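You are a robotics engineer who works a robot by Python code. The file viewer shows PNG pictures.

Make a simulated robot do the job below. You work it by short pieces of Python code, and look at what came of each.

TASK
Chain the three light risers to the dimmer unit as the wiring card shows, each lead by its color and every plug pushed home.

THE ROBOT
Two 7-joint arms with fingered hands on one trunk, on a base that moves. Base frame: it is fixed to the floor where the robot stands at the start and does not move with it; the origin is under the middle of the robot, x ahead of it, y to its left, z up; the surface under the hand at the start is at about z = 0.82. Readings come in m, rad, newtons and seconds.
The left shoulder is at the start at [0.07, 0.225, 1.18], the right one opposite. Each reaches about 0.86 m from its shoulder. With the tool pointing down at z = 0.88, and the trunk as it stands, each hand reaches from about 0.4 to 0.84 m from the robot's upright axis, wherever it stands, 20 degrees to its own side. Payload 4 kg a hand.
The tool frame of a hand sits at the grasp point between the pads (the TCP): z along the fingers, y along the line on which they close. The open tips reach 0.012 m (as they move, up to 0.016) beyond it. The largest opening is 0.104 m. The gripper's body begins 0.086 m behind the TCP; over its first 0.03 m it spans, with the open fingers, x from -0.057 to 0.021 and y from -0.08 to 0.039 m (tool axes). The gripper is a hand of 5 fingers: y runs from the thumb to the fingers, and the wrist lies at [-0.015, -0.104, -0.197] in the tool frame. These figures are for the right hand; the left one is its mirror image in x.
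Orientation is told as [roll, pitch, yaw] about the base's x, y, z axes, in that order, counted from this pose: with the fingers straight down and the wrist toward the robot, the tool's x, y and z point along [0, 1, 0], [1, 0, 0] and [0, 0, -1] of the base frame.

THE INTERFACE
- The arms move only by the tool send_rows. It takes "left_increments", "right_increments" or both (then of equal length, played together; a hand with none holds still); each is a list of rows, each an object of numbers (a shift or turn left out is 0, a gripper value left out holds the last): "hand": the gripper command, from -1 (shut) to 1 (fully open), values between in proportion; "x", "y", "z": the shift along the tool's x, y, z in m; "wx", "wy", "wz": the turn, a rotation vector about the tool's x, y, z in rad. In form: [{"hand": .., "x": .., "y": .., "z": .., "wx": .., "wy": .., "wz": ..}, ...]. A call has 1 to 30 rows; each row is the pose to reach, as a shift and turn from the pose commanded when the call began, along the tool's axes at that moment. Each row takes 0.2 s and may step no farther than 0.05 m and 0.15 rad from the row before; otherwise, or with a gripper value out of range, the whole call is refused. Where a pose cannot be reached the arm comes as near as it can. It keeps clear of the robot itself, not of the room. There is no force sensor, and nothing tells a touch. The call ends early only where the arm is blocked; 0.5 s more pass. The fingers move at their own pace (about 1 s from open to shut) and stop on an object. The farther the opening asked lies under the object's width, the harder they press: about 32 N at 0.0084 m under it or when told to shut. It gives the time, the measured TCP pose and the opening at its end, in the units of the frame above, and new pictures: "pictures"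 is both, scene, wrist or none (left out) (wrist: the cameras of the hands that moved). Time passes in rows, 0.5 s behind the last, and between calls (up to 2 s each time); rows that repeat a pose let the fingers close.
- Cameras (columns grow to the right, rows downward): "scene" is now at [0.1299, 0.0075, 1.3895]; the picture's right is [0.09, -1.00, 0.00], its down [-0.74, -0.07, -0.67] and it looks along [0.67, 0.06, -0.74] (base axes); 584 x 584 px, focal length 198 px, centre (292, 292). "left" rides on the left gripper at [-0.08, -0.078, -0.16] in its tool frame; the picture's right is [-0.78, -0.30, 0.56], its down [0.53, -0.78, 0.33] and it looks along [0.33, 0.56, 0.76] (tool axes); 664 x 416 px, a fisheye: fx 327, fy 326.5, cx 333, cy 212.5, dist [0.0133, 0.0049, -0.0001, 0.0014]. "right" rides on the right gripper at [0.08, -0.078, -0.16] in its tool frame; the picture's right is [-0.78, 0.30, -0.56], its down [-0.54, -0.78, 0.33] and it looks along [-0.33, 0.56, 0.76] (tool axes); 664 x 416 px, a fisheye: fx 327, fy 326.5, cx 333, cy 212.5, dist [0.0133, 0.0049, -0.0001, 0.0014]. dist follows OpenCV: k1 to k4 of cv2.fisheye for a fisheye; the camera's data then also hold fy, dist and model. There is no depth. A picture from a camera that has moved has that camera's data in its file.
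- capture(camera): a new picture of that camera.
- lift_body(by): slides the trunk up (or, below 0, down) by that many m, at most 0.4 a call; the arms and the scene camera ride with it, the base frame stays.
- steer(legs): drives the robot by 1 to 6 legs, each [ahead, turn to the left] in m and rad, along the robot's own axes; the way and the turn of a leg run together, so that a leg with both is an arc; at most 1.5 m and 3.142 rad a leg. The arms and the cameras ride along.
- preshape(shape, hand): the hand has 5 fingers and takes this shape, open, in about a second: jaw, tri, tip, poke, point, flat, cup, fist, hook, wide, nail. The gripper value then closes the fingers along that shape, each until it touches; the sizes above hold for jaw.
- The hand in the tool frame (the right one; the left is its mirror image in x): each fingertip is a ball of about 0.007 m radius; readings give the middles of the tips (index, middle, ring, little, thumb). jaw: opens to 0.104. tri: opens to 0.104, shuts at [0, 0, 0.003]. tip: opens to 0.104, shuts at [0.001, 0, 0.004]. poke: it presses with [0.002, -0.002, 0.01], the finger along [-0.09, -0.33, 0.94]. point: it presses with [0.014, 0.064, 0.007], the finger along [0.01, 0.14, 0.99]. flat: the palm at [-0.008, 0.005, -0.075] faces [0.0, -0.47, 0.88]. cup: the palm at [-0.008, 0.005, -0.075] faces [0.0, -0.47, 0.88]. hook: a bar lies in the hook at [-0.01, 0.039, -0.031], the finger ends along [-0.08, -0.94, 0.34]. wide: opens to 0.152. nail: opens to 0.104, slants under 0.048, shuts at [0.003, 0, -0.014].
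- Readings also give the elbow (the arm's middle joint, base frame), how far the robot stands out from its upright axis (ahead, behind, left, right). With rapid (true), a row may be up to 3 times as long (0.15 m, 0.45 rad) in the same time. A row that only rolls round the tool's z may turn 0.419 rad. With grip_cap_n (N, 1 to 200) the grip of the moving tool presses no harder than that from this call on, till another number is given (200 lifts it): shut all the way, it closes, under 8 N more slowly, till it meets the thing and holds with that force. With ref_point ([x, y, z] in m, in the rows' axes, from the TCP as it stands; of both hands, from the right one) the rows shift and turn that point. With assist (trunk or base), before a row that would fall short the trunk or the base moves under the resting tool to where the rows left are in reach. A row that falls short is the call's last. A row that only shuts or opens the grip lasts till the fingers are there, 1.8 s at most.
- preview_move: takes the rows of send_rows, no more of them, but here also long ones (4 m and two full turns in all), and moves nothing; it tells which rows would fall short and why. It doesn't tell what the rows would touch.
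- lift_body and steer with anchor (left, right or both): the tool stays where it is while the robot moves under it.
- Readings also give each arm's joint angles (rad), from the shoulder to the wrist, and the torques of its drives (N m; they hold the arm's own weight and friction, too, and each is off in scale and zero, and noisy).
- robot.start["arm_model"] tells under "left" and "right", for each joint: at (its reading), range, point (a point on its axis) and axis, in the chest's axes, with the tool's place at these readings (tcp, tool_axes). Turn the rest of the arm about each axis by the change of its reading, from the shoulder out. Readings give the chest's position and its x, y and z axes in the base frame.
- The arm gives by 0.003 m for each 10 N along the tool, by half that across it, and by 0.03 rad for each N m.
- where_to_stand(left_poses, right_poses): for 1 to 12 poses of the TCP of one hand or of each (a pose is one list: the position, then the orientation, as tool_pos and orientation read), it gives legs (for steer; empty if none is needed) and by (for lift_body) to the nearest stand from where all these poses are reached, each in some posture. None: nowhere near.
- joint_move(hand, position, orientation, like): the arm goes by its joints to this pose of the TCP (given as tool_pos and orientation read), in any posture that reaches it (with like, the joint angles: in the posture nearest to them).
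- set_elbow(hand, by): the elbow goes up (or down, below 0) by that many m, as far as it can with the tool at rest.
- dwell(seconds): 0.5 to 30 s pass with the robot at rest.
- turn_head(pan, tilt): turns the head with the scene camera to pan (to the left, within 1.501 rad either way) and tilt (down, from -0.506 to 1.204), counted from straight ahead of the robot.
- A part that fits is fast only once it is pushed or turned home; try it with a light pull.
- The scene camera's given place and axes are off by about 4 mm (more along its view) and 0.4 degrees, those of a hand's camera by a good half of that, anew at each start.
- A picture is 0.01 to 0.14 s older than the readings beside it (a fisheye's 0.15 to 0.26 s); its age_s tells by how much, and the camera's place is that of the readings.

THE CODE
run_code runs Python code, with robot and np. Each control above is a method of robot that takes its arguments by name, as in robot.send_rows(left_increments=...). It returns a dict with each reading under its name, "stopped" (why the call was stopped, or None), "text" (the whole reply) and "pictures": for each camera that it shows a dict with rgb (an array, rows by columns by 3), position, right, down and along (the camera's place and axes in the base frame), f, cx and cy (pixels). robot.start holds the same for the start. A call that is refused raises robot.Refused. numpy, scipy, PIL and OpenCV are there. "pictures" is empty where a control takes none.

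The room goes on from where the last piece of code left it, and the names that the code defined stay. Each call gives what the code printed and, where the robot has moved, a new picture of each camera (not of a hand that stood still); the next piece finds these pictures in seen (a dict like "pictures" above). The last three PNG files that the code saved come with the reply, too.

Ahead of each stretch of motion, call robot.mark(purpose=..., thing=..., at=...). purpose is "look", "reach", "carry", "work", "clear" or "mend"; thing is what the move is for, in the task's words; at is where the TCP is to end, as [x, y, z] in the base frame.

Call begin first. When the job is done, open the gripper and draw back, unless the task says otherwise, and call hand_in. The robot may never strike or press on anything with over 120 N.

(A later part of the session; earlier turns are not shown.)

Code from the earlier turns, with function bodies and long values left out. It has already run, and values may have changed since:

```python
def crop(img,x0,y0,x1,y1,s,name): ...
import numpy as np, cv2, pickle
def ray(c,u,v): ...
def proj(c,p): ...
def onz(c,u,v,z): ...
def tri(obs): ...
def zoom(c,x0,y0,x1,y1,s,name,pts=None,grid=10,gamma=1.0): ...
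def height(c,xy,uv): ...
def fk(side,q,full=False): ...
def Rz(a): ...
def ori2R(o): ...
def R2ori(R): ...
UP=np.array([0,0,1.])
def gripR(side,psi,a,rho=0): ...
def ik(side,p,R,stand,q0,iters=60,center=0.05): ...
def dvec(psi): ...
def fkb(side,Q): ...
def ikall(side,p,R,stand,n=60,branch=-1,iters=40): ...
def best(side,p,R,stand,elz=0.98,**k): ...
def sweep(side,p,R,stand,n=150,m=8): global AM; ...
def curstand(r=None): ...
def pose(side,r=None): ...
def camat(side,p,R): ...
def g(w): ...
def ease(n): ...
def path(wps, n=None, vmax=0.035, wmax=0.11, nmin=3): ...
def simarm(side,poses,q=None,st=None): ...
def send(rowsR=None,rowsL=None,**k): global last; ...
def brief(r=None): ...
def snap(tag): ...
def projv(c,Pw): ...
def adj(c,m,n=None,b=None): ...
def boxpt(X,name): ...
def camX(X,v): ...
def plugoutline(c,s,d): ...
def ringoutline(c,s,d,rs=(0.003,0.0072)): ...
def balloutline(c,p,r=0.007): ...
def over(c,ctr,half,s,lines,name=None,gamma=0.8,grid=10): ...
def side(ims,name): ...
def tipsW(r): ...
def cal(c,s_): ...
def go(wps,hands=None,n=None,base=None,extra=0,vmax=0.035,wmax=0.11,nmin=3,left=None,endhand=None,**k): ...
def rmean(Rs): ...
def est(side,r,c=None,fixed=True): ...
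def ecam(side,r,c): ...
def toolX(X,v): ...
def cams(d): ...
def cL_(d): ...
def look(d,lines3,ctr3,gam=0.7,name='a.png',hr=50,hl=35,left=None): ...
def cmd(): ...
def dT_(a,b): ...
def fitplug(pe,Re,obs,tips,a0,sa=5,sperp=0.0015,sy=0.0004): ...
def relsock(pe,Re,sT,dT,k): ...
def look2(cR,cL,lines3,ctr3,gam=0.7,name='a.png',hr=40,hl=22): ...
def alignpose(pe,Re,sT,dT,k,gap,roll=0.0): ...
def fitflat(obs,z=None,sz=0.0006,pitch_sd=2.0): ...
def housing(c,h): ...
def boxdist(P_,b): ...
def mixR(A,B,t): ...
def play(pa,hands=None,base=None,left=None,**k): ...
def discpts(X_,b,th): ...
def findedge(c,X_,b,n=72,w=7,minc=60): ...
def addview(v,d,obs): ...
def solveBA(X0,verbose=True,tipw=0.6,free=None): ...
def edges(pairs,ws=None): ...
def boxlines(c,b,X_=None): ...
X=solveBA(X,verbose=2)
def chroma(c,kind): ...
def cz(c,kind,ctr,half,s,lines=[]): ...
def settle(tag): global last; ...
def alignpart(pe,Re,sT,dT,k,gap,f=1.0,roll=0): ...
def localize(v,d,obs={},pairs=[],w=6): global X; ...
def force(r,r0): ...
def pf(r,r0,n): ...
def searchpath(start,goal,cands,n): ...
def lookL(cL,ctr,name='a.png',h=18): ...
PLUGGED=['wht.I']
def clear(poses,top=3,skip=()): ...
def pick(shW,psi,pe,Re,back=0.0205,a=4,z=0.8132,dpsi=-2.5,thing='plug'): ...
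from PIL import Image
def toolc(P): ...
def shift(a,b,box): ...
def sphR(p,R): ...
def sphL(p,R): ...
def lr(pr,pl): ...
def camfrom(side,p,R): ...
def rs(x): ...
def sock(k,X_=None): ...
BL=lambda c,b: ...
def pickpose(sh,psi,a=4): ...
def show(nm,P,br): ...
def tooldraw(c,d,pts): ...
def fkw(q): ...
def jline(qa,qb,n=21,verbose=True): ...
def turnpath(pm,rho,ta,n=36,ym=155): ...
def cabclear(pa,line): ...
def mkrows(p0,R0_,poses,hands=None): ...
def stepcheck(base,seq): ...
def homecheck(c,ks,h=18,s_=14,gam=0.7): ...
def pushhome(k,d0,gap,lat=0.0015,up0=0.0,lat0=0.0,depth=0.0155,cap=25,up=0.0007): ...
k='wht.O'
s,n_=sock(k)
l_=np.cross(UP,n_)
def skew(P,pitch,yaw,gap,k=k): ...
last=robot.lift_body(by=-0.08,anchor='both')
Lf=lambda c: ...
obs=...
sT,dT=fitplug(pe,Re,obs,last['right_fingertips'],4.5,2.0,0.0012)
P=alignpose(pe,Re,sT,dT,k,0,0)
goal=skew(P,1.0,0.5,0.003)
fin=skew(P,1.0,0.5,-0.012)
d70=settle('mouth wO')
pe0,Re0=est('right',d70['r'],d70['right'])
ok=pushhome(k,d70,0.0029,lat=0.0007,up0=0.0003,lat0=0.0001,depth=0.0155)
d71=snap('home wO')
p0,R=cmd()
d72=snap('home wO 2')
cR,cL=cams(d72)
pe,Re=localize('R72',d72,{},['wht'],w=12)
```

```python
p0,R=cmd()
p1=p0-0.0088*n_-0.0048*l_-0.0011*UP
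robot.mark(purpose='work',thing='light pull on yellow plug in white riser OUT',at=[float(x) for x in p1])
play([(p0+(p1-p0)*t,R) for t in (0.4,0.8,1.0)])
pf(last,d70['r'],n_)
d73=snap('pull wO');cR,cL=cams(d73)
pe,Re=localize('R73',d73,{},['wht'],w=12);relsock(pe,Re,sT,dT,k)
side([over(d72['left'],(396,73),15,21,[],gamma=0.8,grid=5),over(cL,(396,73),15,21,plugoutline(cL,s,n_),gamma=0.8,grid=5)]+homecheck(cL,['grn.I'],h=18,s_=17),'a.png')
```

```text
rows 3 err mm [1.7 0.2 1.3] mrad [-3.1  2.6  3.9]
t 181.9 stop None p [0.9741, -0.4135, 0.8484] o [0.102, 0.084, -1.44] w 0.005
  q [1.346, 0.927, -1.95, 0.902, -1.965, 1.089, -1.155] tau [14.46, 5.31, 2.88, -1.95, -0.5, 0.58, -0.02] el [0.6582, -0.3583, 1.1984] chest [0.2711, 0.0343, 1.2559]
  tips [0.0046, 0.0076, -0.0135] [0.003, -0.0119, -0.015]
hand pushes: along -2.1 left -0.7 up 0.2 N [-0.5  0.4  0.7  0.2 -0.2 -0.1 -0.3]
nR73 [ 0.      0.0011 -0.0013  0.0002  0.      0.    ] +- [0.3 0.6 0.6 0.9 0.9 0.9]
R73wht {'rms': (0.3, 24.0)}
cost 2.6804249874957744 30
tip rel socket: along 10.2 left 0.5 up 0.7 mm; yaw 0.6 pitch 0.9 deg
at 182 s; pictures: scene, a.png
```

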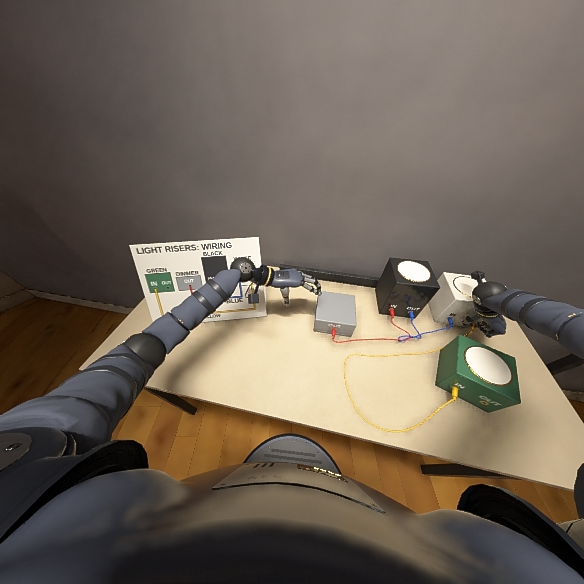

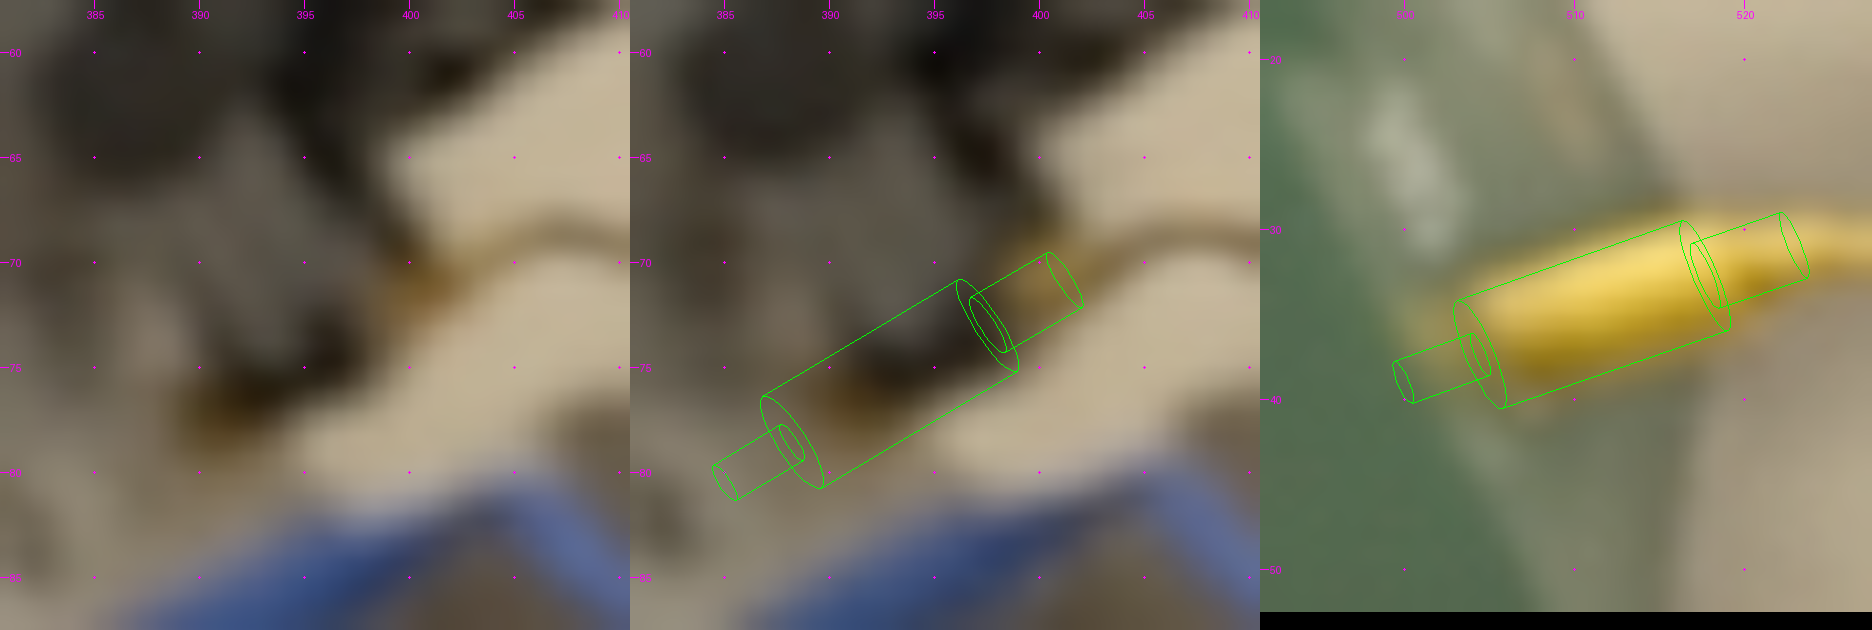

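```python
PLUGGED.append('wht.O') if 'wht.O' not in PLUGGED else None
p0,R0c=cmd();pr=p0+0.0012*n_
up1=(pr-0.024*R0c[:,2]-0.005*n_,R0c);up2=(up1[0]+0.04*UP-0.018*n_,R0c)
seq=[(pr,R0c),(pr,R0c),(pr+0.45*(up1[0]-pr),R0c),up1,(0.45*up1[0]+0.55*up2[0],R0c),up2]
print(clear(seq[3:],4))
robot.mark(purpose='clear',thing='yellow plug in white riser OUT',at=[float(x) for x in up2[0]])
play(seq,hands=[g(0.028)]*6)
d74=snap('free wO');cR,cL=cams(d74)
side([over(cL,(395,80),18,24,plugoutline(cL,s,n_)+plugoutline(cL,*sock('wht.I')),gamma=0.9,grid=5),over(cL,(395,80),18,24,[],gamma=0.9,grid=5)],'a.png')
```

```text
[('wht', (0.0142, 'mcp')), ('wht.O', (0.0167, 'ttip')), ('wht.I', (0.0331, 'tip')), ('grn', (0.063, 'lit'))]
rows 6 err mm [0.8 0.3 0.4] mrad [-6.9  1.1 -3.2]
t 183.5 stop None p [0.9494, -0.4188, 0.9113] o [0.103, 0.08, -1.447] w 0.0278
  q [1.503, 1.089, -1.963, 1.169, -2.026, 1.227, -1.119] tau [13.15, 1.66, 4.96, -1.59, -0.42, 0.07, -0.05] el [0.6262, -0.4001, 1.2415] chest [0.2704, 0.0336, 1.259]
  tips [0.0011, 0.0216, -0.0143] [0.0023, -0.0217, -0.0154]
at 183 s; pictures: scene, right, a.png
```

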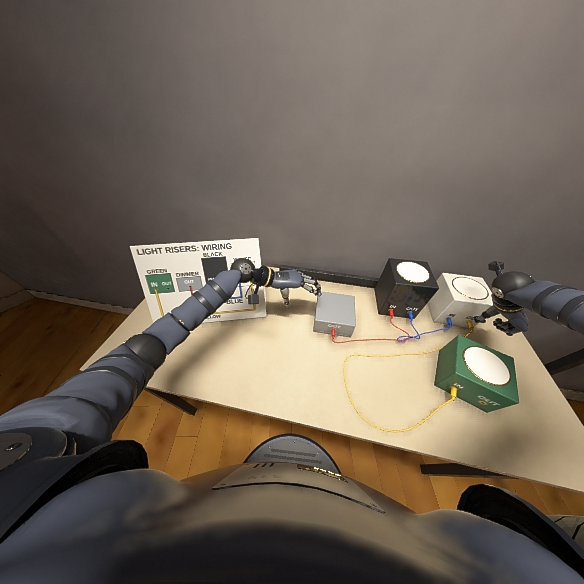

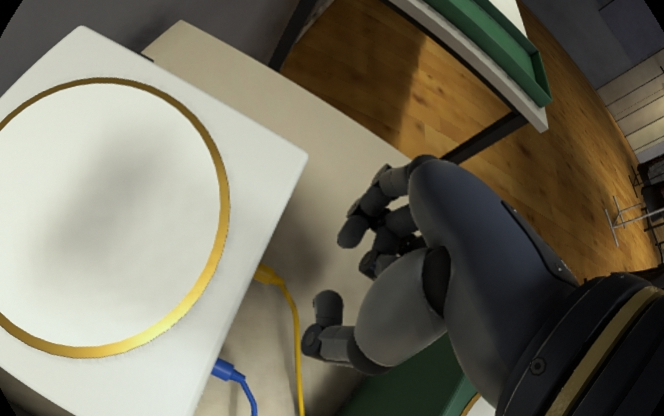

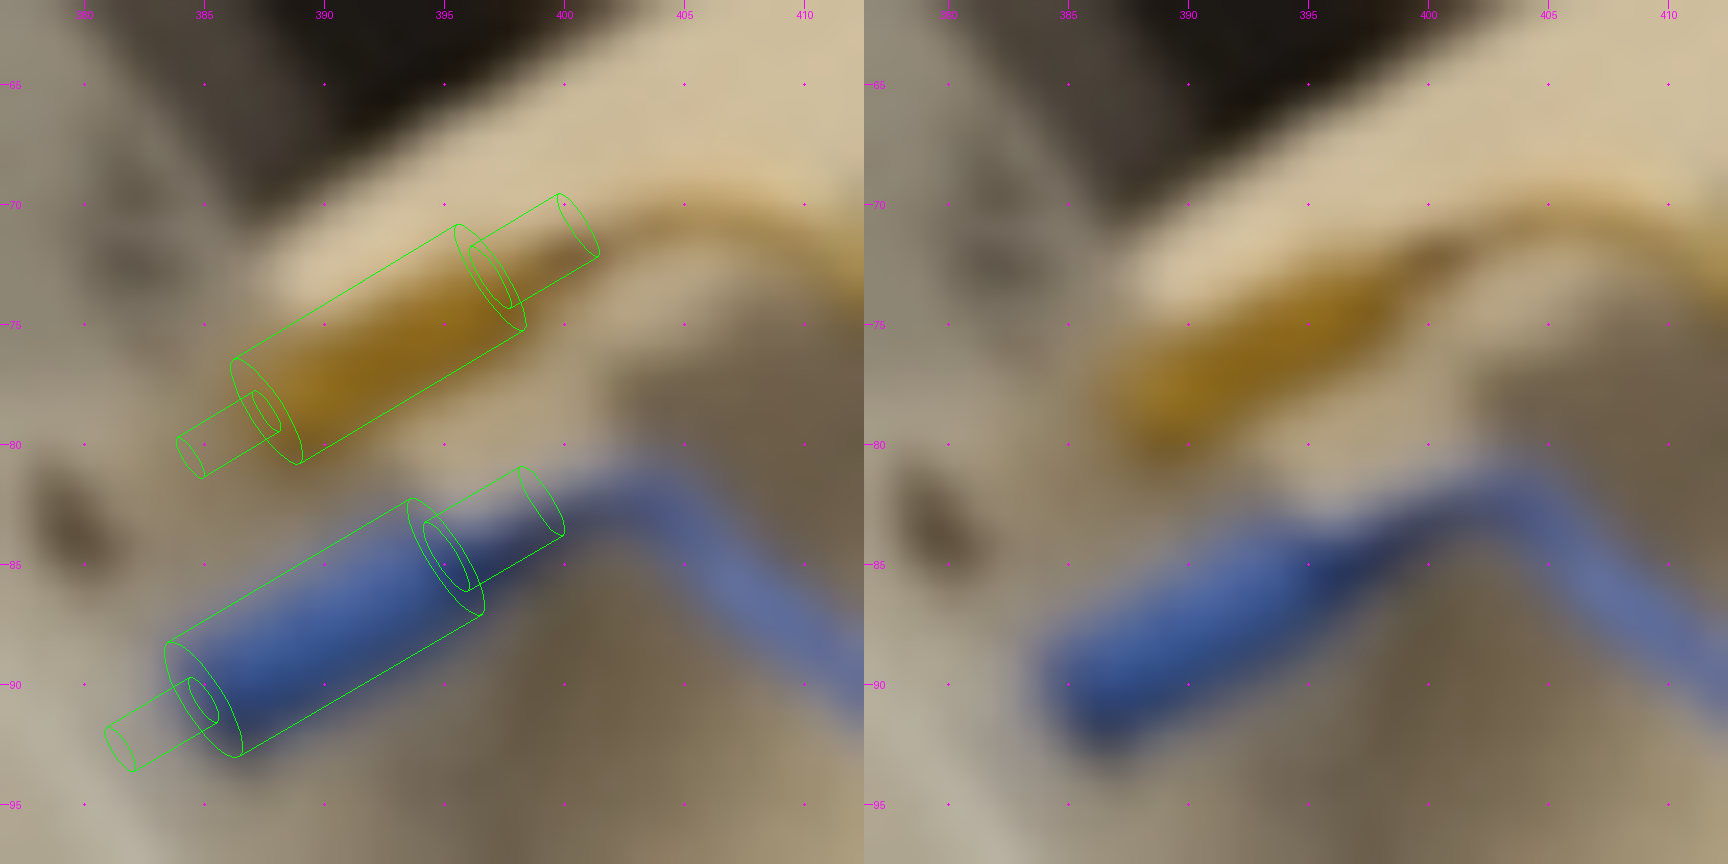

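```python
pe,Re=localize('R74',d74,{},['wht'],w=12);cR=camX(X,'R74')
side([over(cR,projv(cR,sock(kk)[0]-0.027*sock(kk)[1])[0],24,16,plugoutline(cR,*sock(kk)),gamma=0.7,grid=5) for kk in ('wht.O','wht.I')],'a.png')
p0,R0c=cmd()
pL,RL=pose('left')
for pf_,ps in (((0.66,-0.27,1.0),45),((0.62,-0.27,1.02),55)):
    Rf=gripR('right',ps,10)
    wps=[(p0+np.array([-0.02,0.005,0.06]),mixR(R0c,Rf,0.08)),(np.array([0.8,-0.36,1.01]),mixR(R0c,Rf,0.5)),(np.array(pf_),Rf)]
    pa=path([(p0,R0c)]+wps,n=14);sim=simarm('right',pa);c=camfrom('right',*pa[-1])
    print(pf_,ps,clear(pa[1:],3),stepcheck((p0,R0c),pa),np.round(sim[-1][0],2),round(min(x[2] for x in sim),2),{kk:np.round(projv(c,sock(kk)[0])[0]).astype(int).tolist() for kk in ('dim.S','blk.I','blk.O','wht.I','wht.O','grn.I')})
    print(robot.preview_move(right_increments=mkrows(p0,R0c,pa))['text'].split('right fingertips')[0])
pLf,RLf=pL+np.array([-0.17,0.05,0.06]),RL
sim=simarm('left',path([(pL,RL),(pLf,RLf)],n=14));print(np.round(sim[-1][0],2),sim[-1][2],sim[-1][3])
print(robot.preview_move(left_increments=mkrows(pL,RL,path([(pL,RL),(pLf,RLf)],n=14)))['text'][:300])
```

```text
nR74 [-0.0006 -0.0004 -0.0024 -0.      0.0002 -0.0001] +- [0.2 0.2 0.3 0.9 0.9 0.9]
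R74wht {'rms': (0.23, 54.0)}
cost 4.196171777066915 60
(0.66, -0.27, 1.0) 45 [('wht', (0.0478, 'idx')), ('grn', (0.0701, 'lit')), ('wht.O', (0.0902, 'itip'))] (np.float64(0.068), np.float64(0.039), np.float64(0.66)) [ 1.46  1.87 -1.87  2.51 -2.59  1.48 -1.08] 0.0 {'dim.S': [-57, 262], 'blk.I': [92, 100], 'blk.O': [144, 84], 'wht.I': [238, 66], 'wht.O': [280, 61], 'grn.I': [287, 245]}
right hand would fall short: row 12, 13, 14 (row 12: joint 4 at its end (1 is at the shoulder); short by 0.024 m and 0.052 rad; the last pose is in reach with the trunk moved by 0.1 m; with assist the robot looks for a place from which the rows are in reach)

(0.62, -0.27, 1.02) 55 [('wht', (0.0496, 'idx')), ('grn', (0.0714, 'lit')), ('wht.O', (0.0932, 'itip'))] (np.float64(0.092), np.float64(0.042), np.float64(0.84)) [ 1.46  2.27 -1.83  2.51 -2.55  1.24 -1.45] 0.0 {'dim.S': [-21, 183], 'blk.I': [135, 73], 'blk.O': [183, 68], 'wht.I': [269, 65], 'wht.O': [308, 66], 'grn.I': [285, 222]}
right hand would fall short: row 11, 12, 13, 14 (row 11: joint 4 at its end (1 is at the shoulder); short by 0.029 m and 0.052 rad; the last pose is in reach with the trunk moved by 0.15 m; with assist the robot looks for a place from which the rows are in reach)

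[ 0.44  0.95 -0.6   2.13  1.69 -0.88 -0.71] 0.3875889033339819 [0.3162 0.547  1.0836]
every row is in reach
left fingertips at the last pose, as now bent (base frame): [[0.667, 0.18, 1.031], [0.683, 0.186, 1.031], [0.697, 0.195, 1.035], [0.706, 0.211, 1.051], [0.624, 0.277, 0.982]]
at 183 s; pictures: scene, a.png
```

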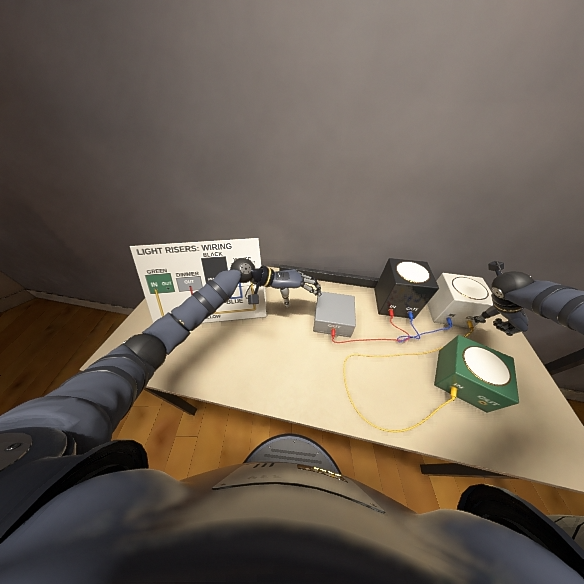

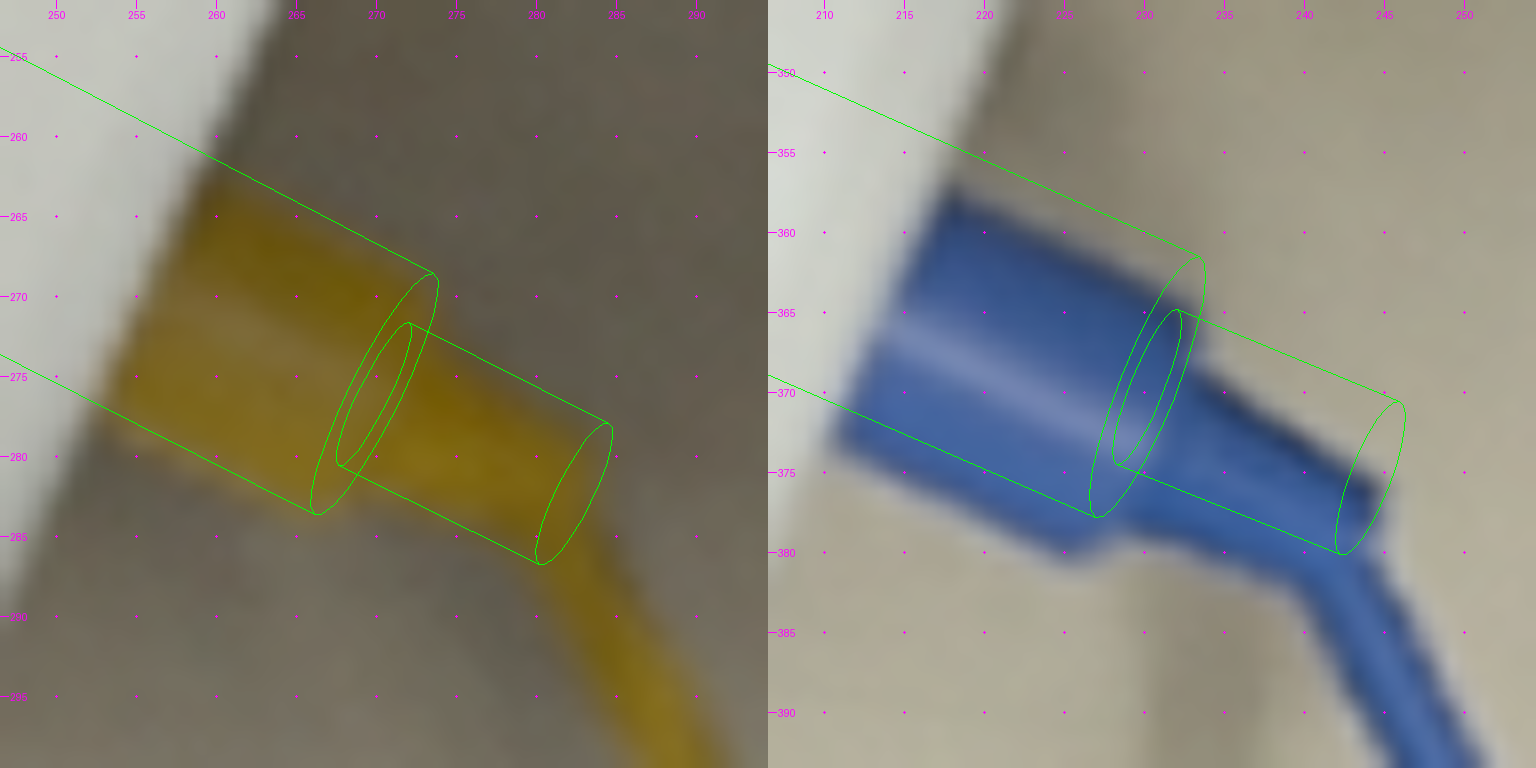

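```python
pf_=np.array([0.76,-0.25,1.02]);Rf=gripR('right',28,8)
wps=[(p0+np.array([-0.02,0.008,0.06]),mixR(R0c,Rf,0.1)),(np.array([0.85,-0.35,1.015]),mixR(R0c,Rf,0.5)),(pf_,Rf)]
pa=path([(p0,R0c)]+wps,n=11);sim=simarm('right',pa)
print(clear(pa[1:],3),stepcheck((p0,R0c),pa),np.round(sim[-1][0],2),round(min(x[2] for x in sim),2))
pLf=pL+np.array([-0.13,0.04,0.06])
t=robot.preview_move(right_increments=mkrows(p0,R0c,pa),left_increments=mkrows(pL,RL,path([(pL,RL),(pLf,RL)],n=11)))['text'];print(t[:120])
assert 'fall short' not in t
robot.mark(purpose='clear',thing='both hands clear of the wired risers',at=[float(x) for x in pf_])
hands=[None]*11;hands[5]=1.0
play(pa,hands=hands,left=[(pLf,RL)])
d75=settle('final');cR,cL=cams(d75)
Image.fromarray(d75['right']['rgb']).resize((1328,832),Image.LANCZOS).save('a.png')
cS=robot.capture(camera='scene')['pictures']['scene']
zoom(cS,120,230,540,450,4,'b.png',gamma=0.9,grid=1000)
zoom(cS,125,235,270,330,11,'c.png',gamma=1.0,grid=1000)
```

```text
[('wht', (0.0505, 'idx')), ('grn', (0.0701, 'lit')), ('wht.O', (0.0929, 'itip'))] (np.float64(0.05), np.float64(0.039), np.float64(0.37)) [ 1.67  1.38 -1.86  2.35 -2.25  1.77 -0.81] 0.16
every row is in reach
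left fingertips at the last pose, as now bent (base frame): [[0.707, 0.17, 1.032], [0.723, 0.176, 
rows 11 err mm [ 0.3  0.6 -0.5] mrad [-0.7 -0.8  0.1]
t 186.3 stop None p [0.7603, -0.2494, 1.0195] o [0.14, -0.001, -1.082] w 0.0933
  q [1.766, 1.377, -1.955, 2.354, -2.243, 1.763, -0.794] tau [7.76, -0.4, 5.37, 0.32, -0.48, 0.21, -0.07] el [0.5514, -0.4576, 1.2663] chest [0.2706, 0.0329, 1.2564]
  tips [0.0006, 0.0576, 0.0024] [0.0004, -0.0593, 0.0024]
at 188 s; pictures: scene, right, left, a.png, b.png, c.png
```

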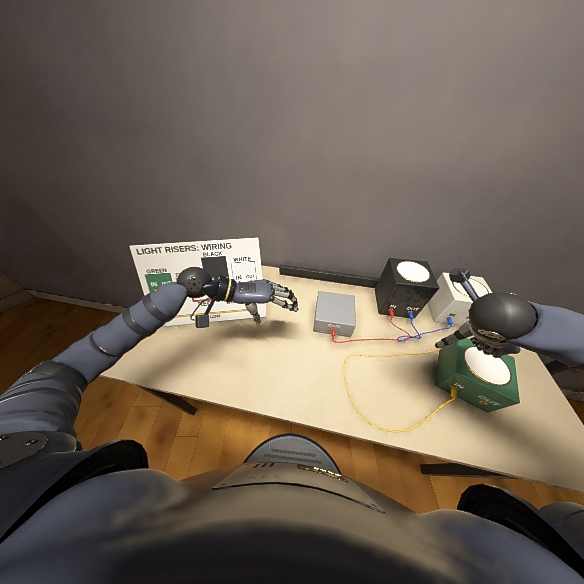

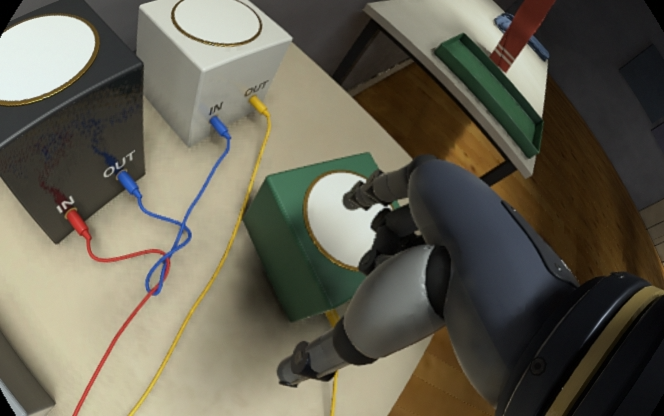

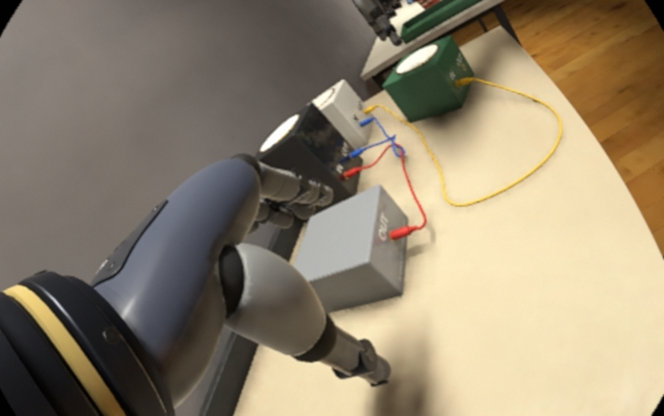

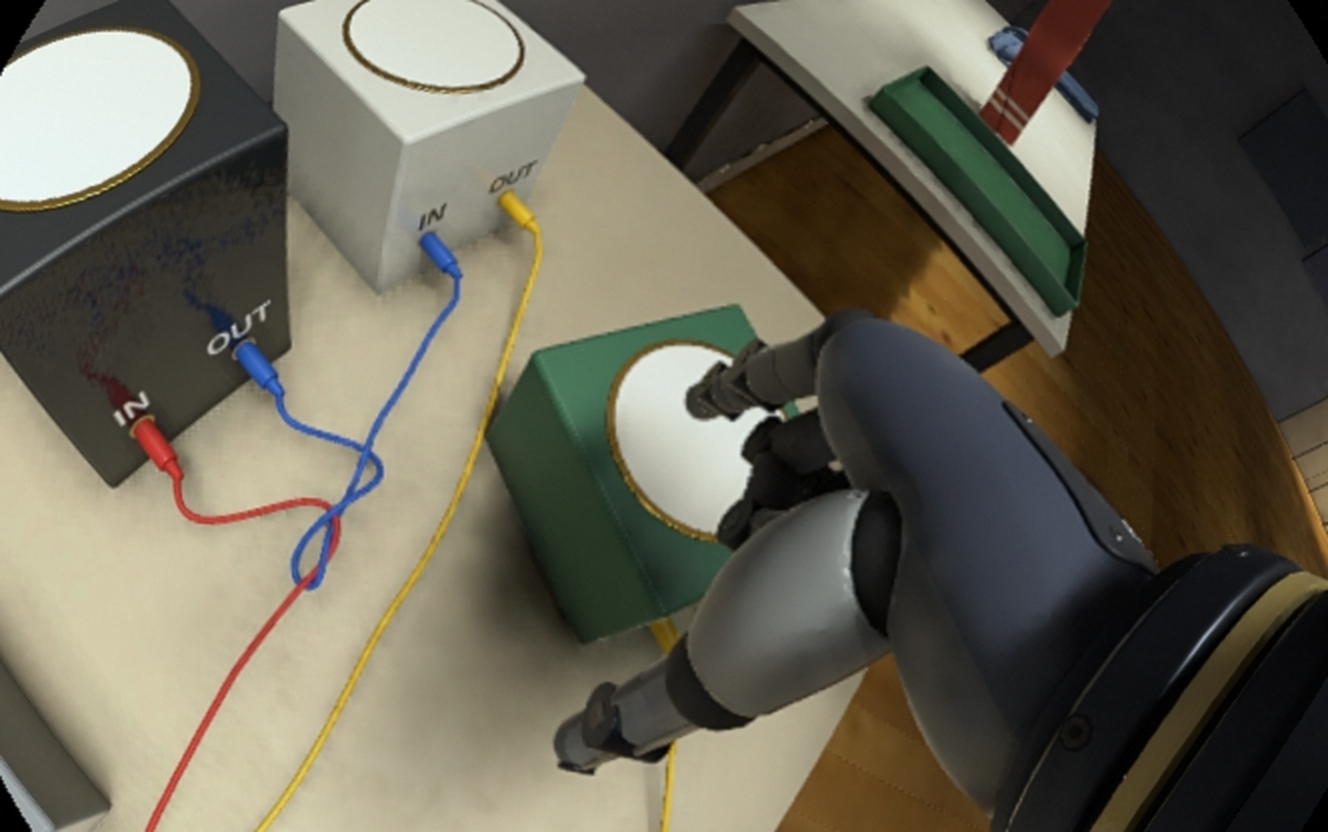

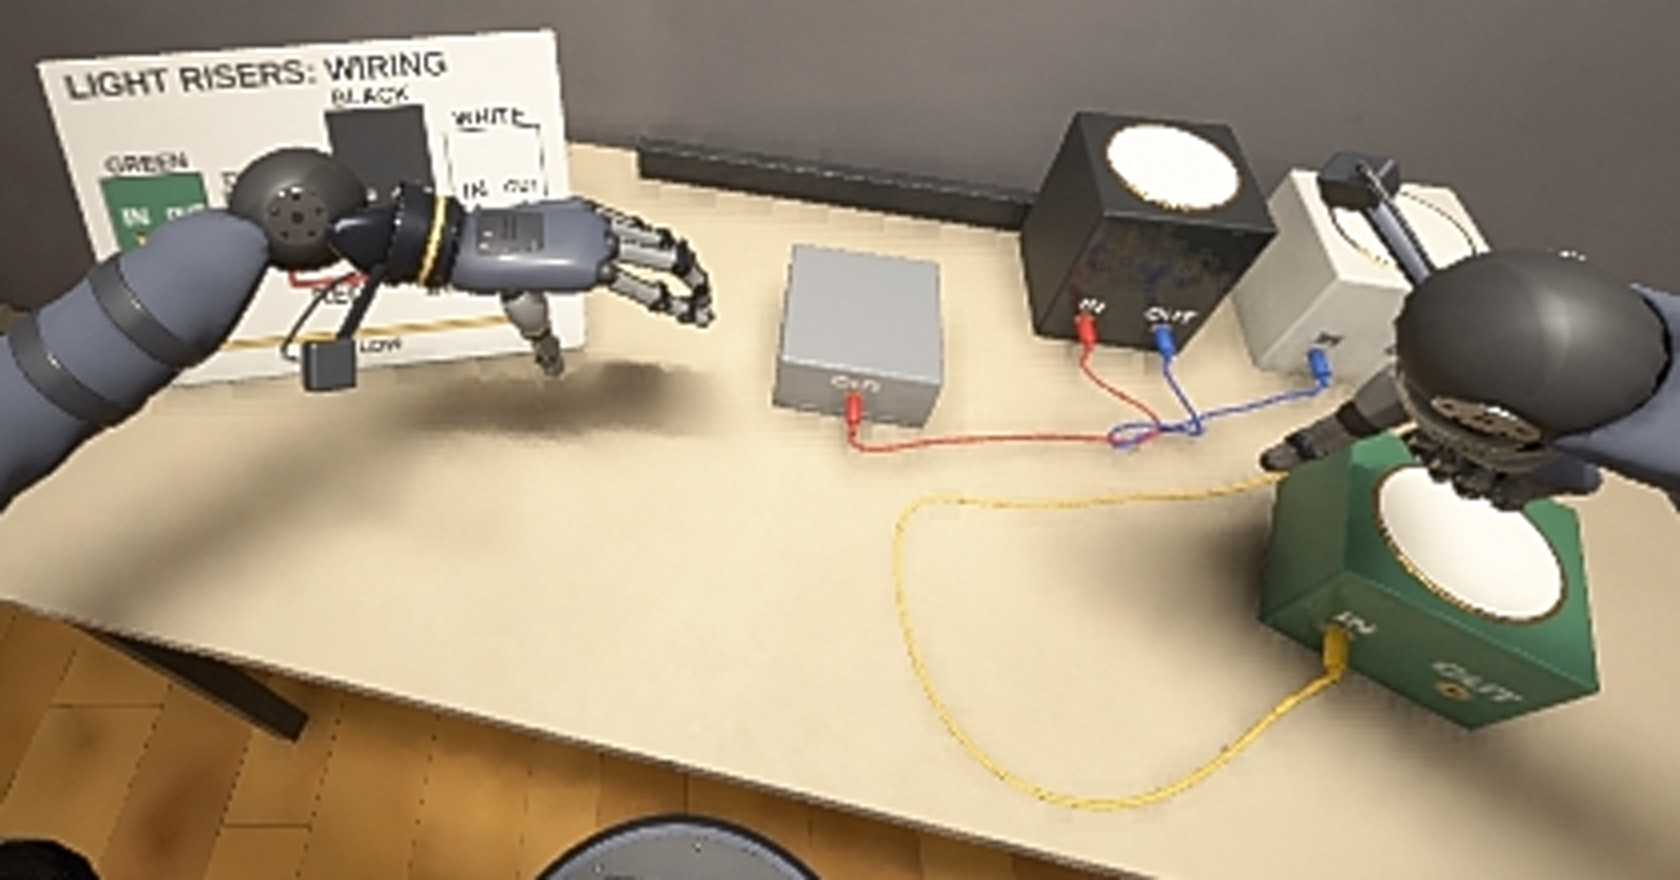

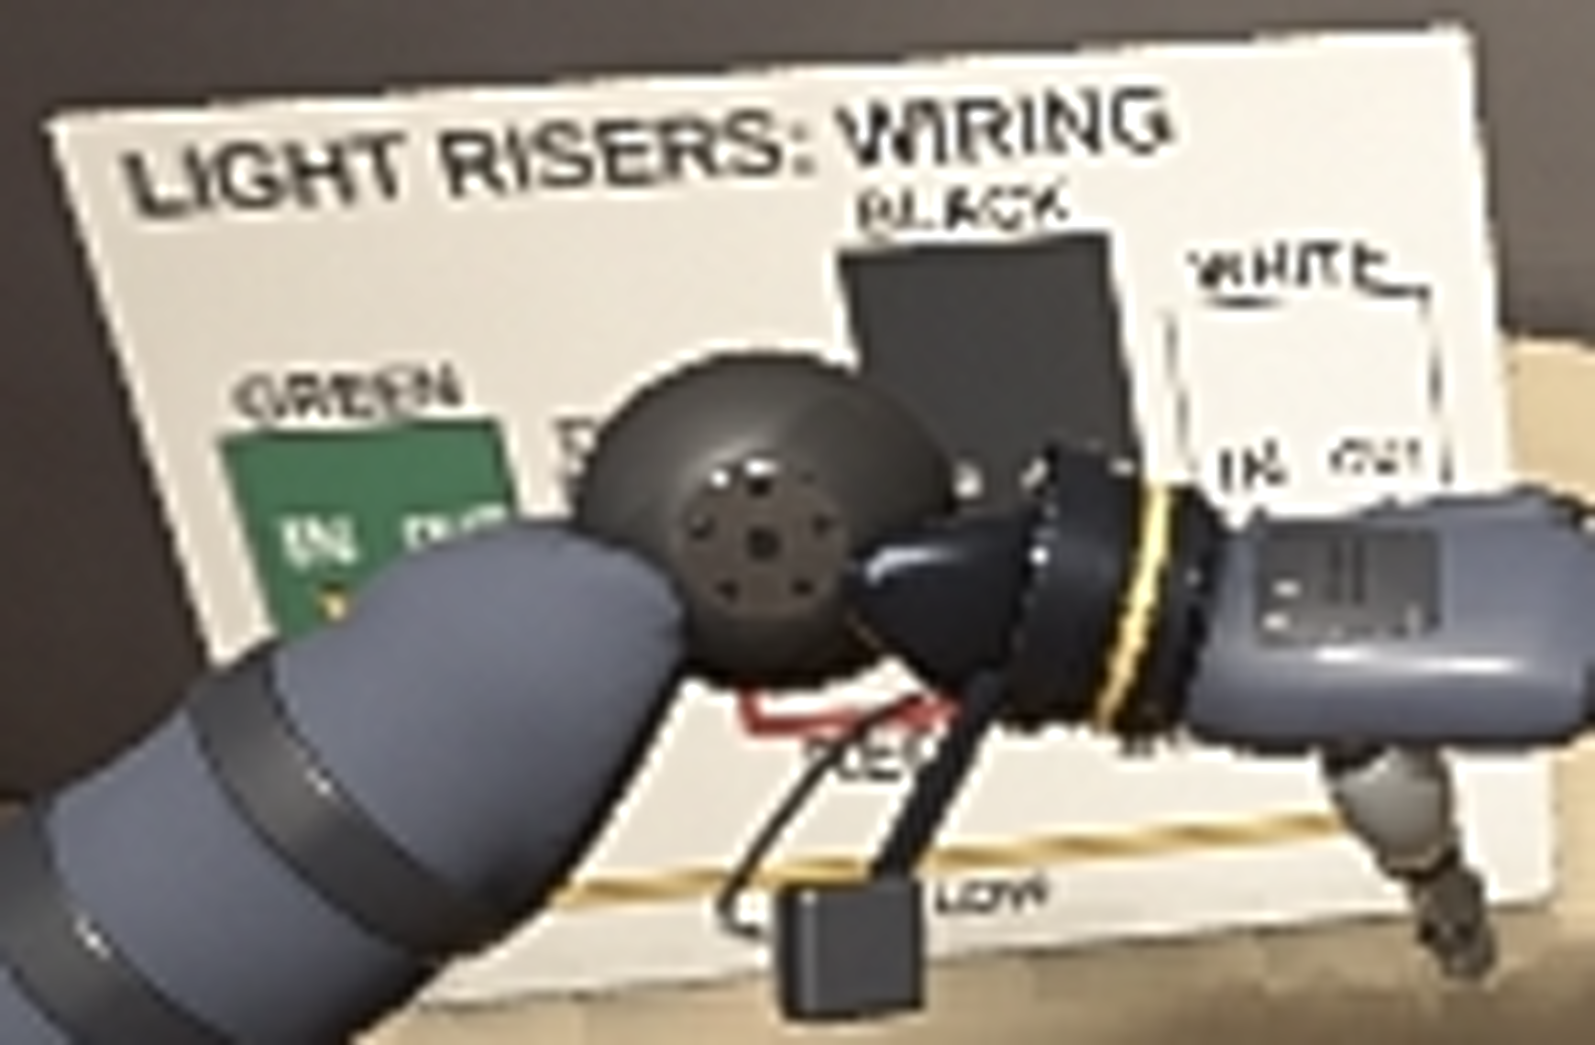

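```python
pe,Re=localize('R75',d75,{},['wht','blk'],w=8);cR=camX(X,'R75')
side(homecheck(cR,['blk.I','blk.O','wht.I','wht.O'],h=22,s_=11,gam=0.8),'a.png')
side(homecheck(cR,['grn.I'],h=26,s_=12,gam=0.7)+homecheck(cL,['grn.I'],h=14,s_=22,gam=0.8)+homecheck(cL,['dim.S'],h=22,s_=14,gam=0.8),'b.png')
c0=robot.start['pictures']['scene']
Image.fromarray(c0['rgb']).resize((1752,1752),Image.LANCZOS).crop((300,500,1500,1200)).save('c.png')
```

```text
nR75 [ 0.0001  0.0003  0.      0.0005 -0.0001  0.    ] +- [0.4 0.4 0.4 0.9 0.8 0.8]
R75wht {'rms': (0.22, 49.0)}
R75blk {'rms': (0.17, 43.0)}
cost 1.62709813829783 98
at 188 s; pictures: a.png, b.png, c.png
```

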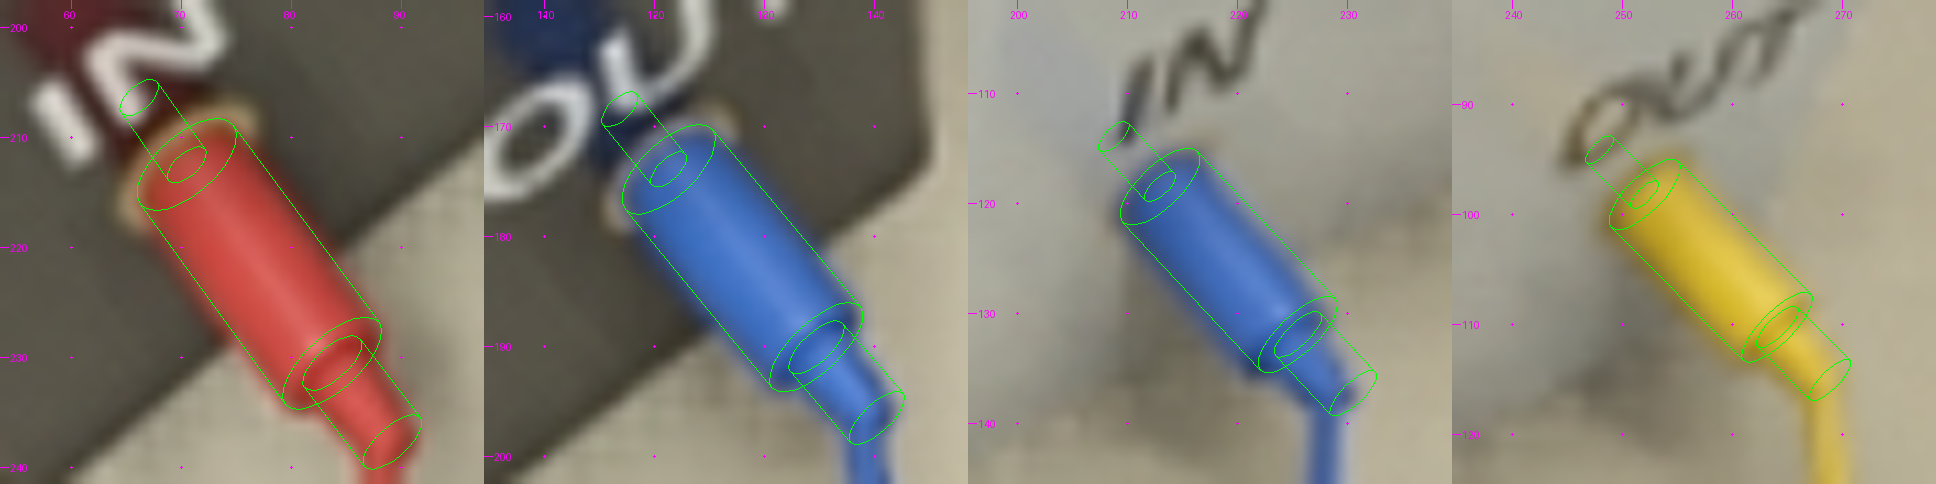

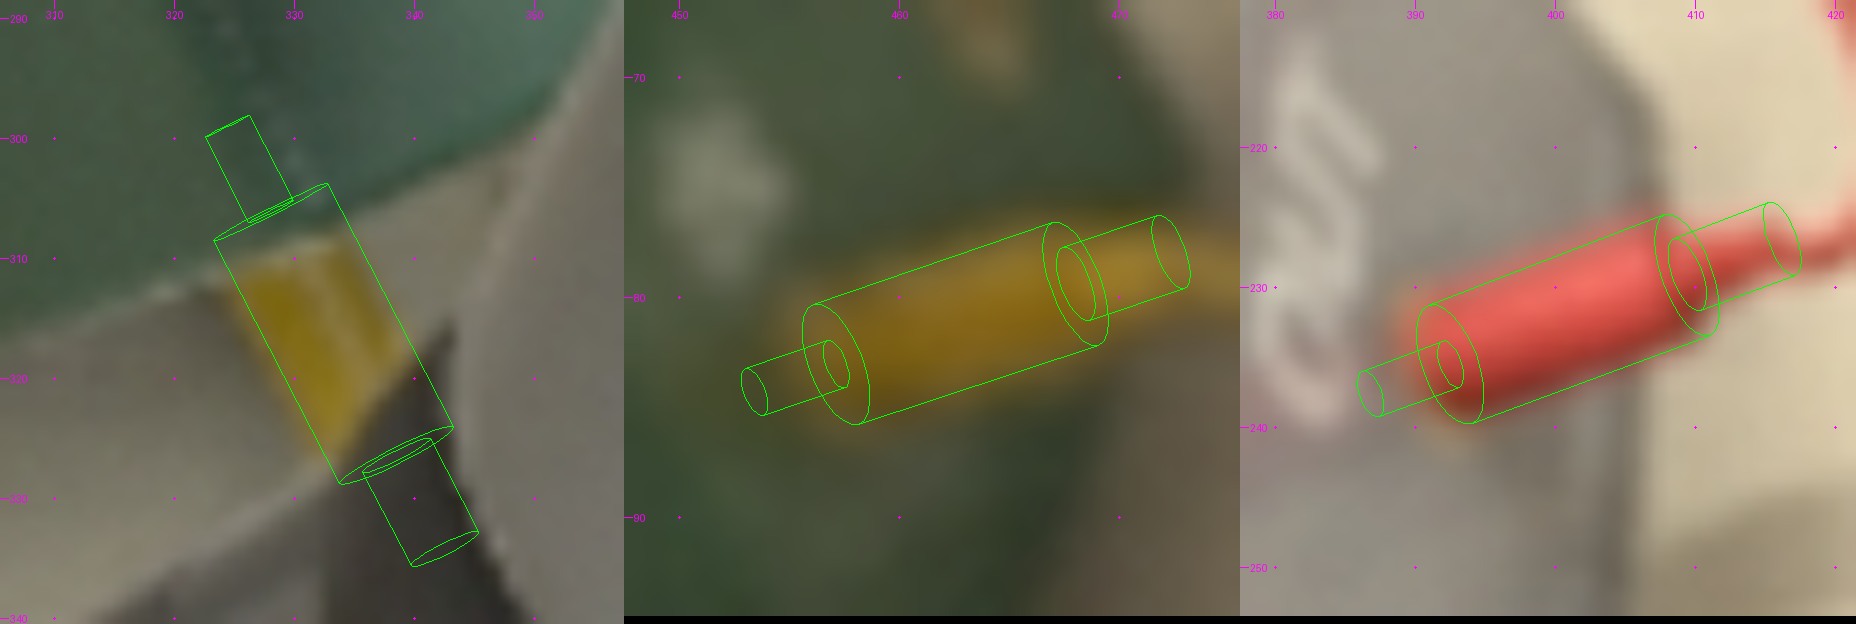

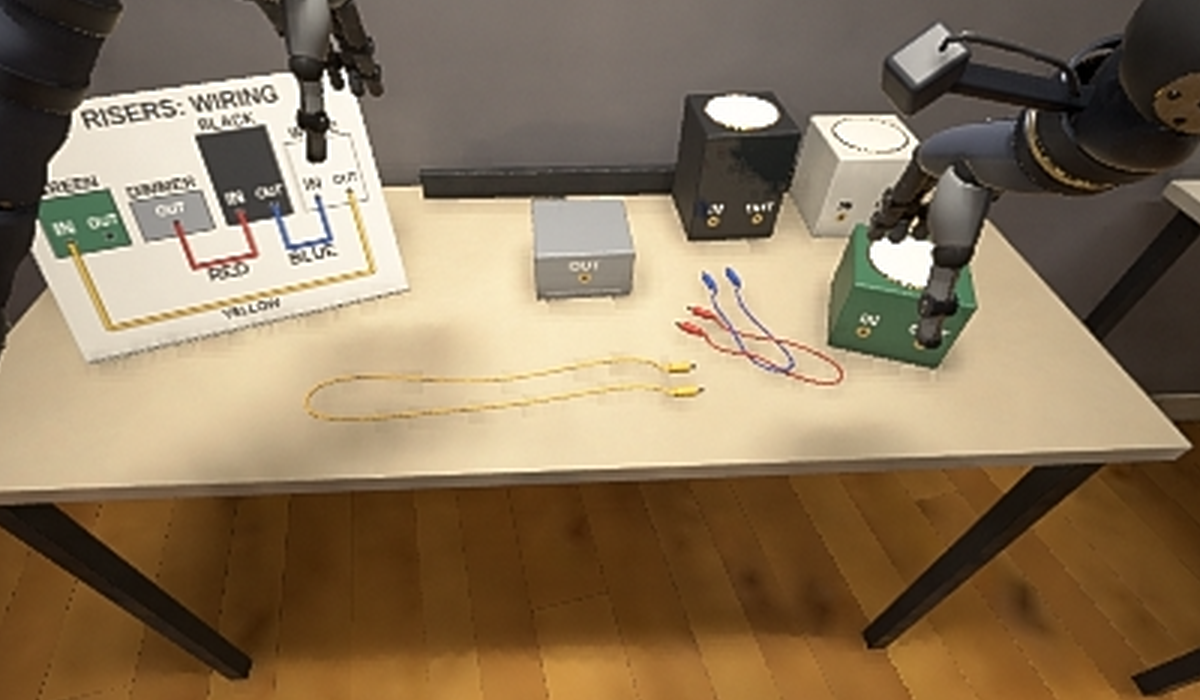

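Request:
hand_in()

```text
Handed in.
```

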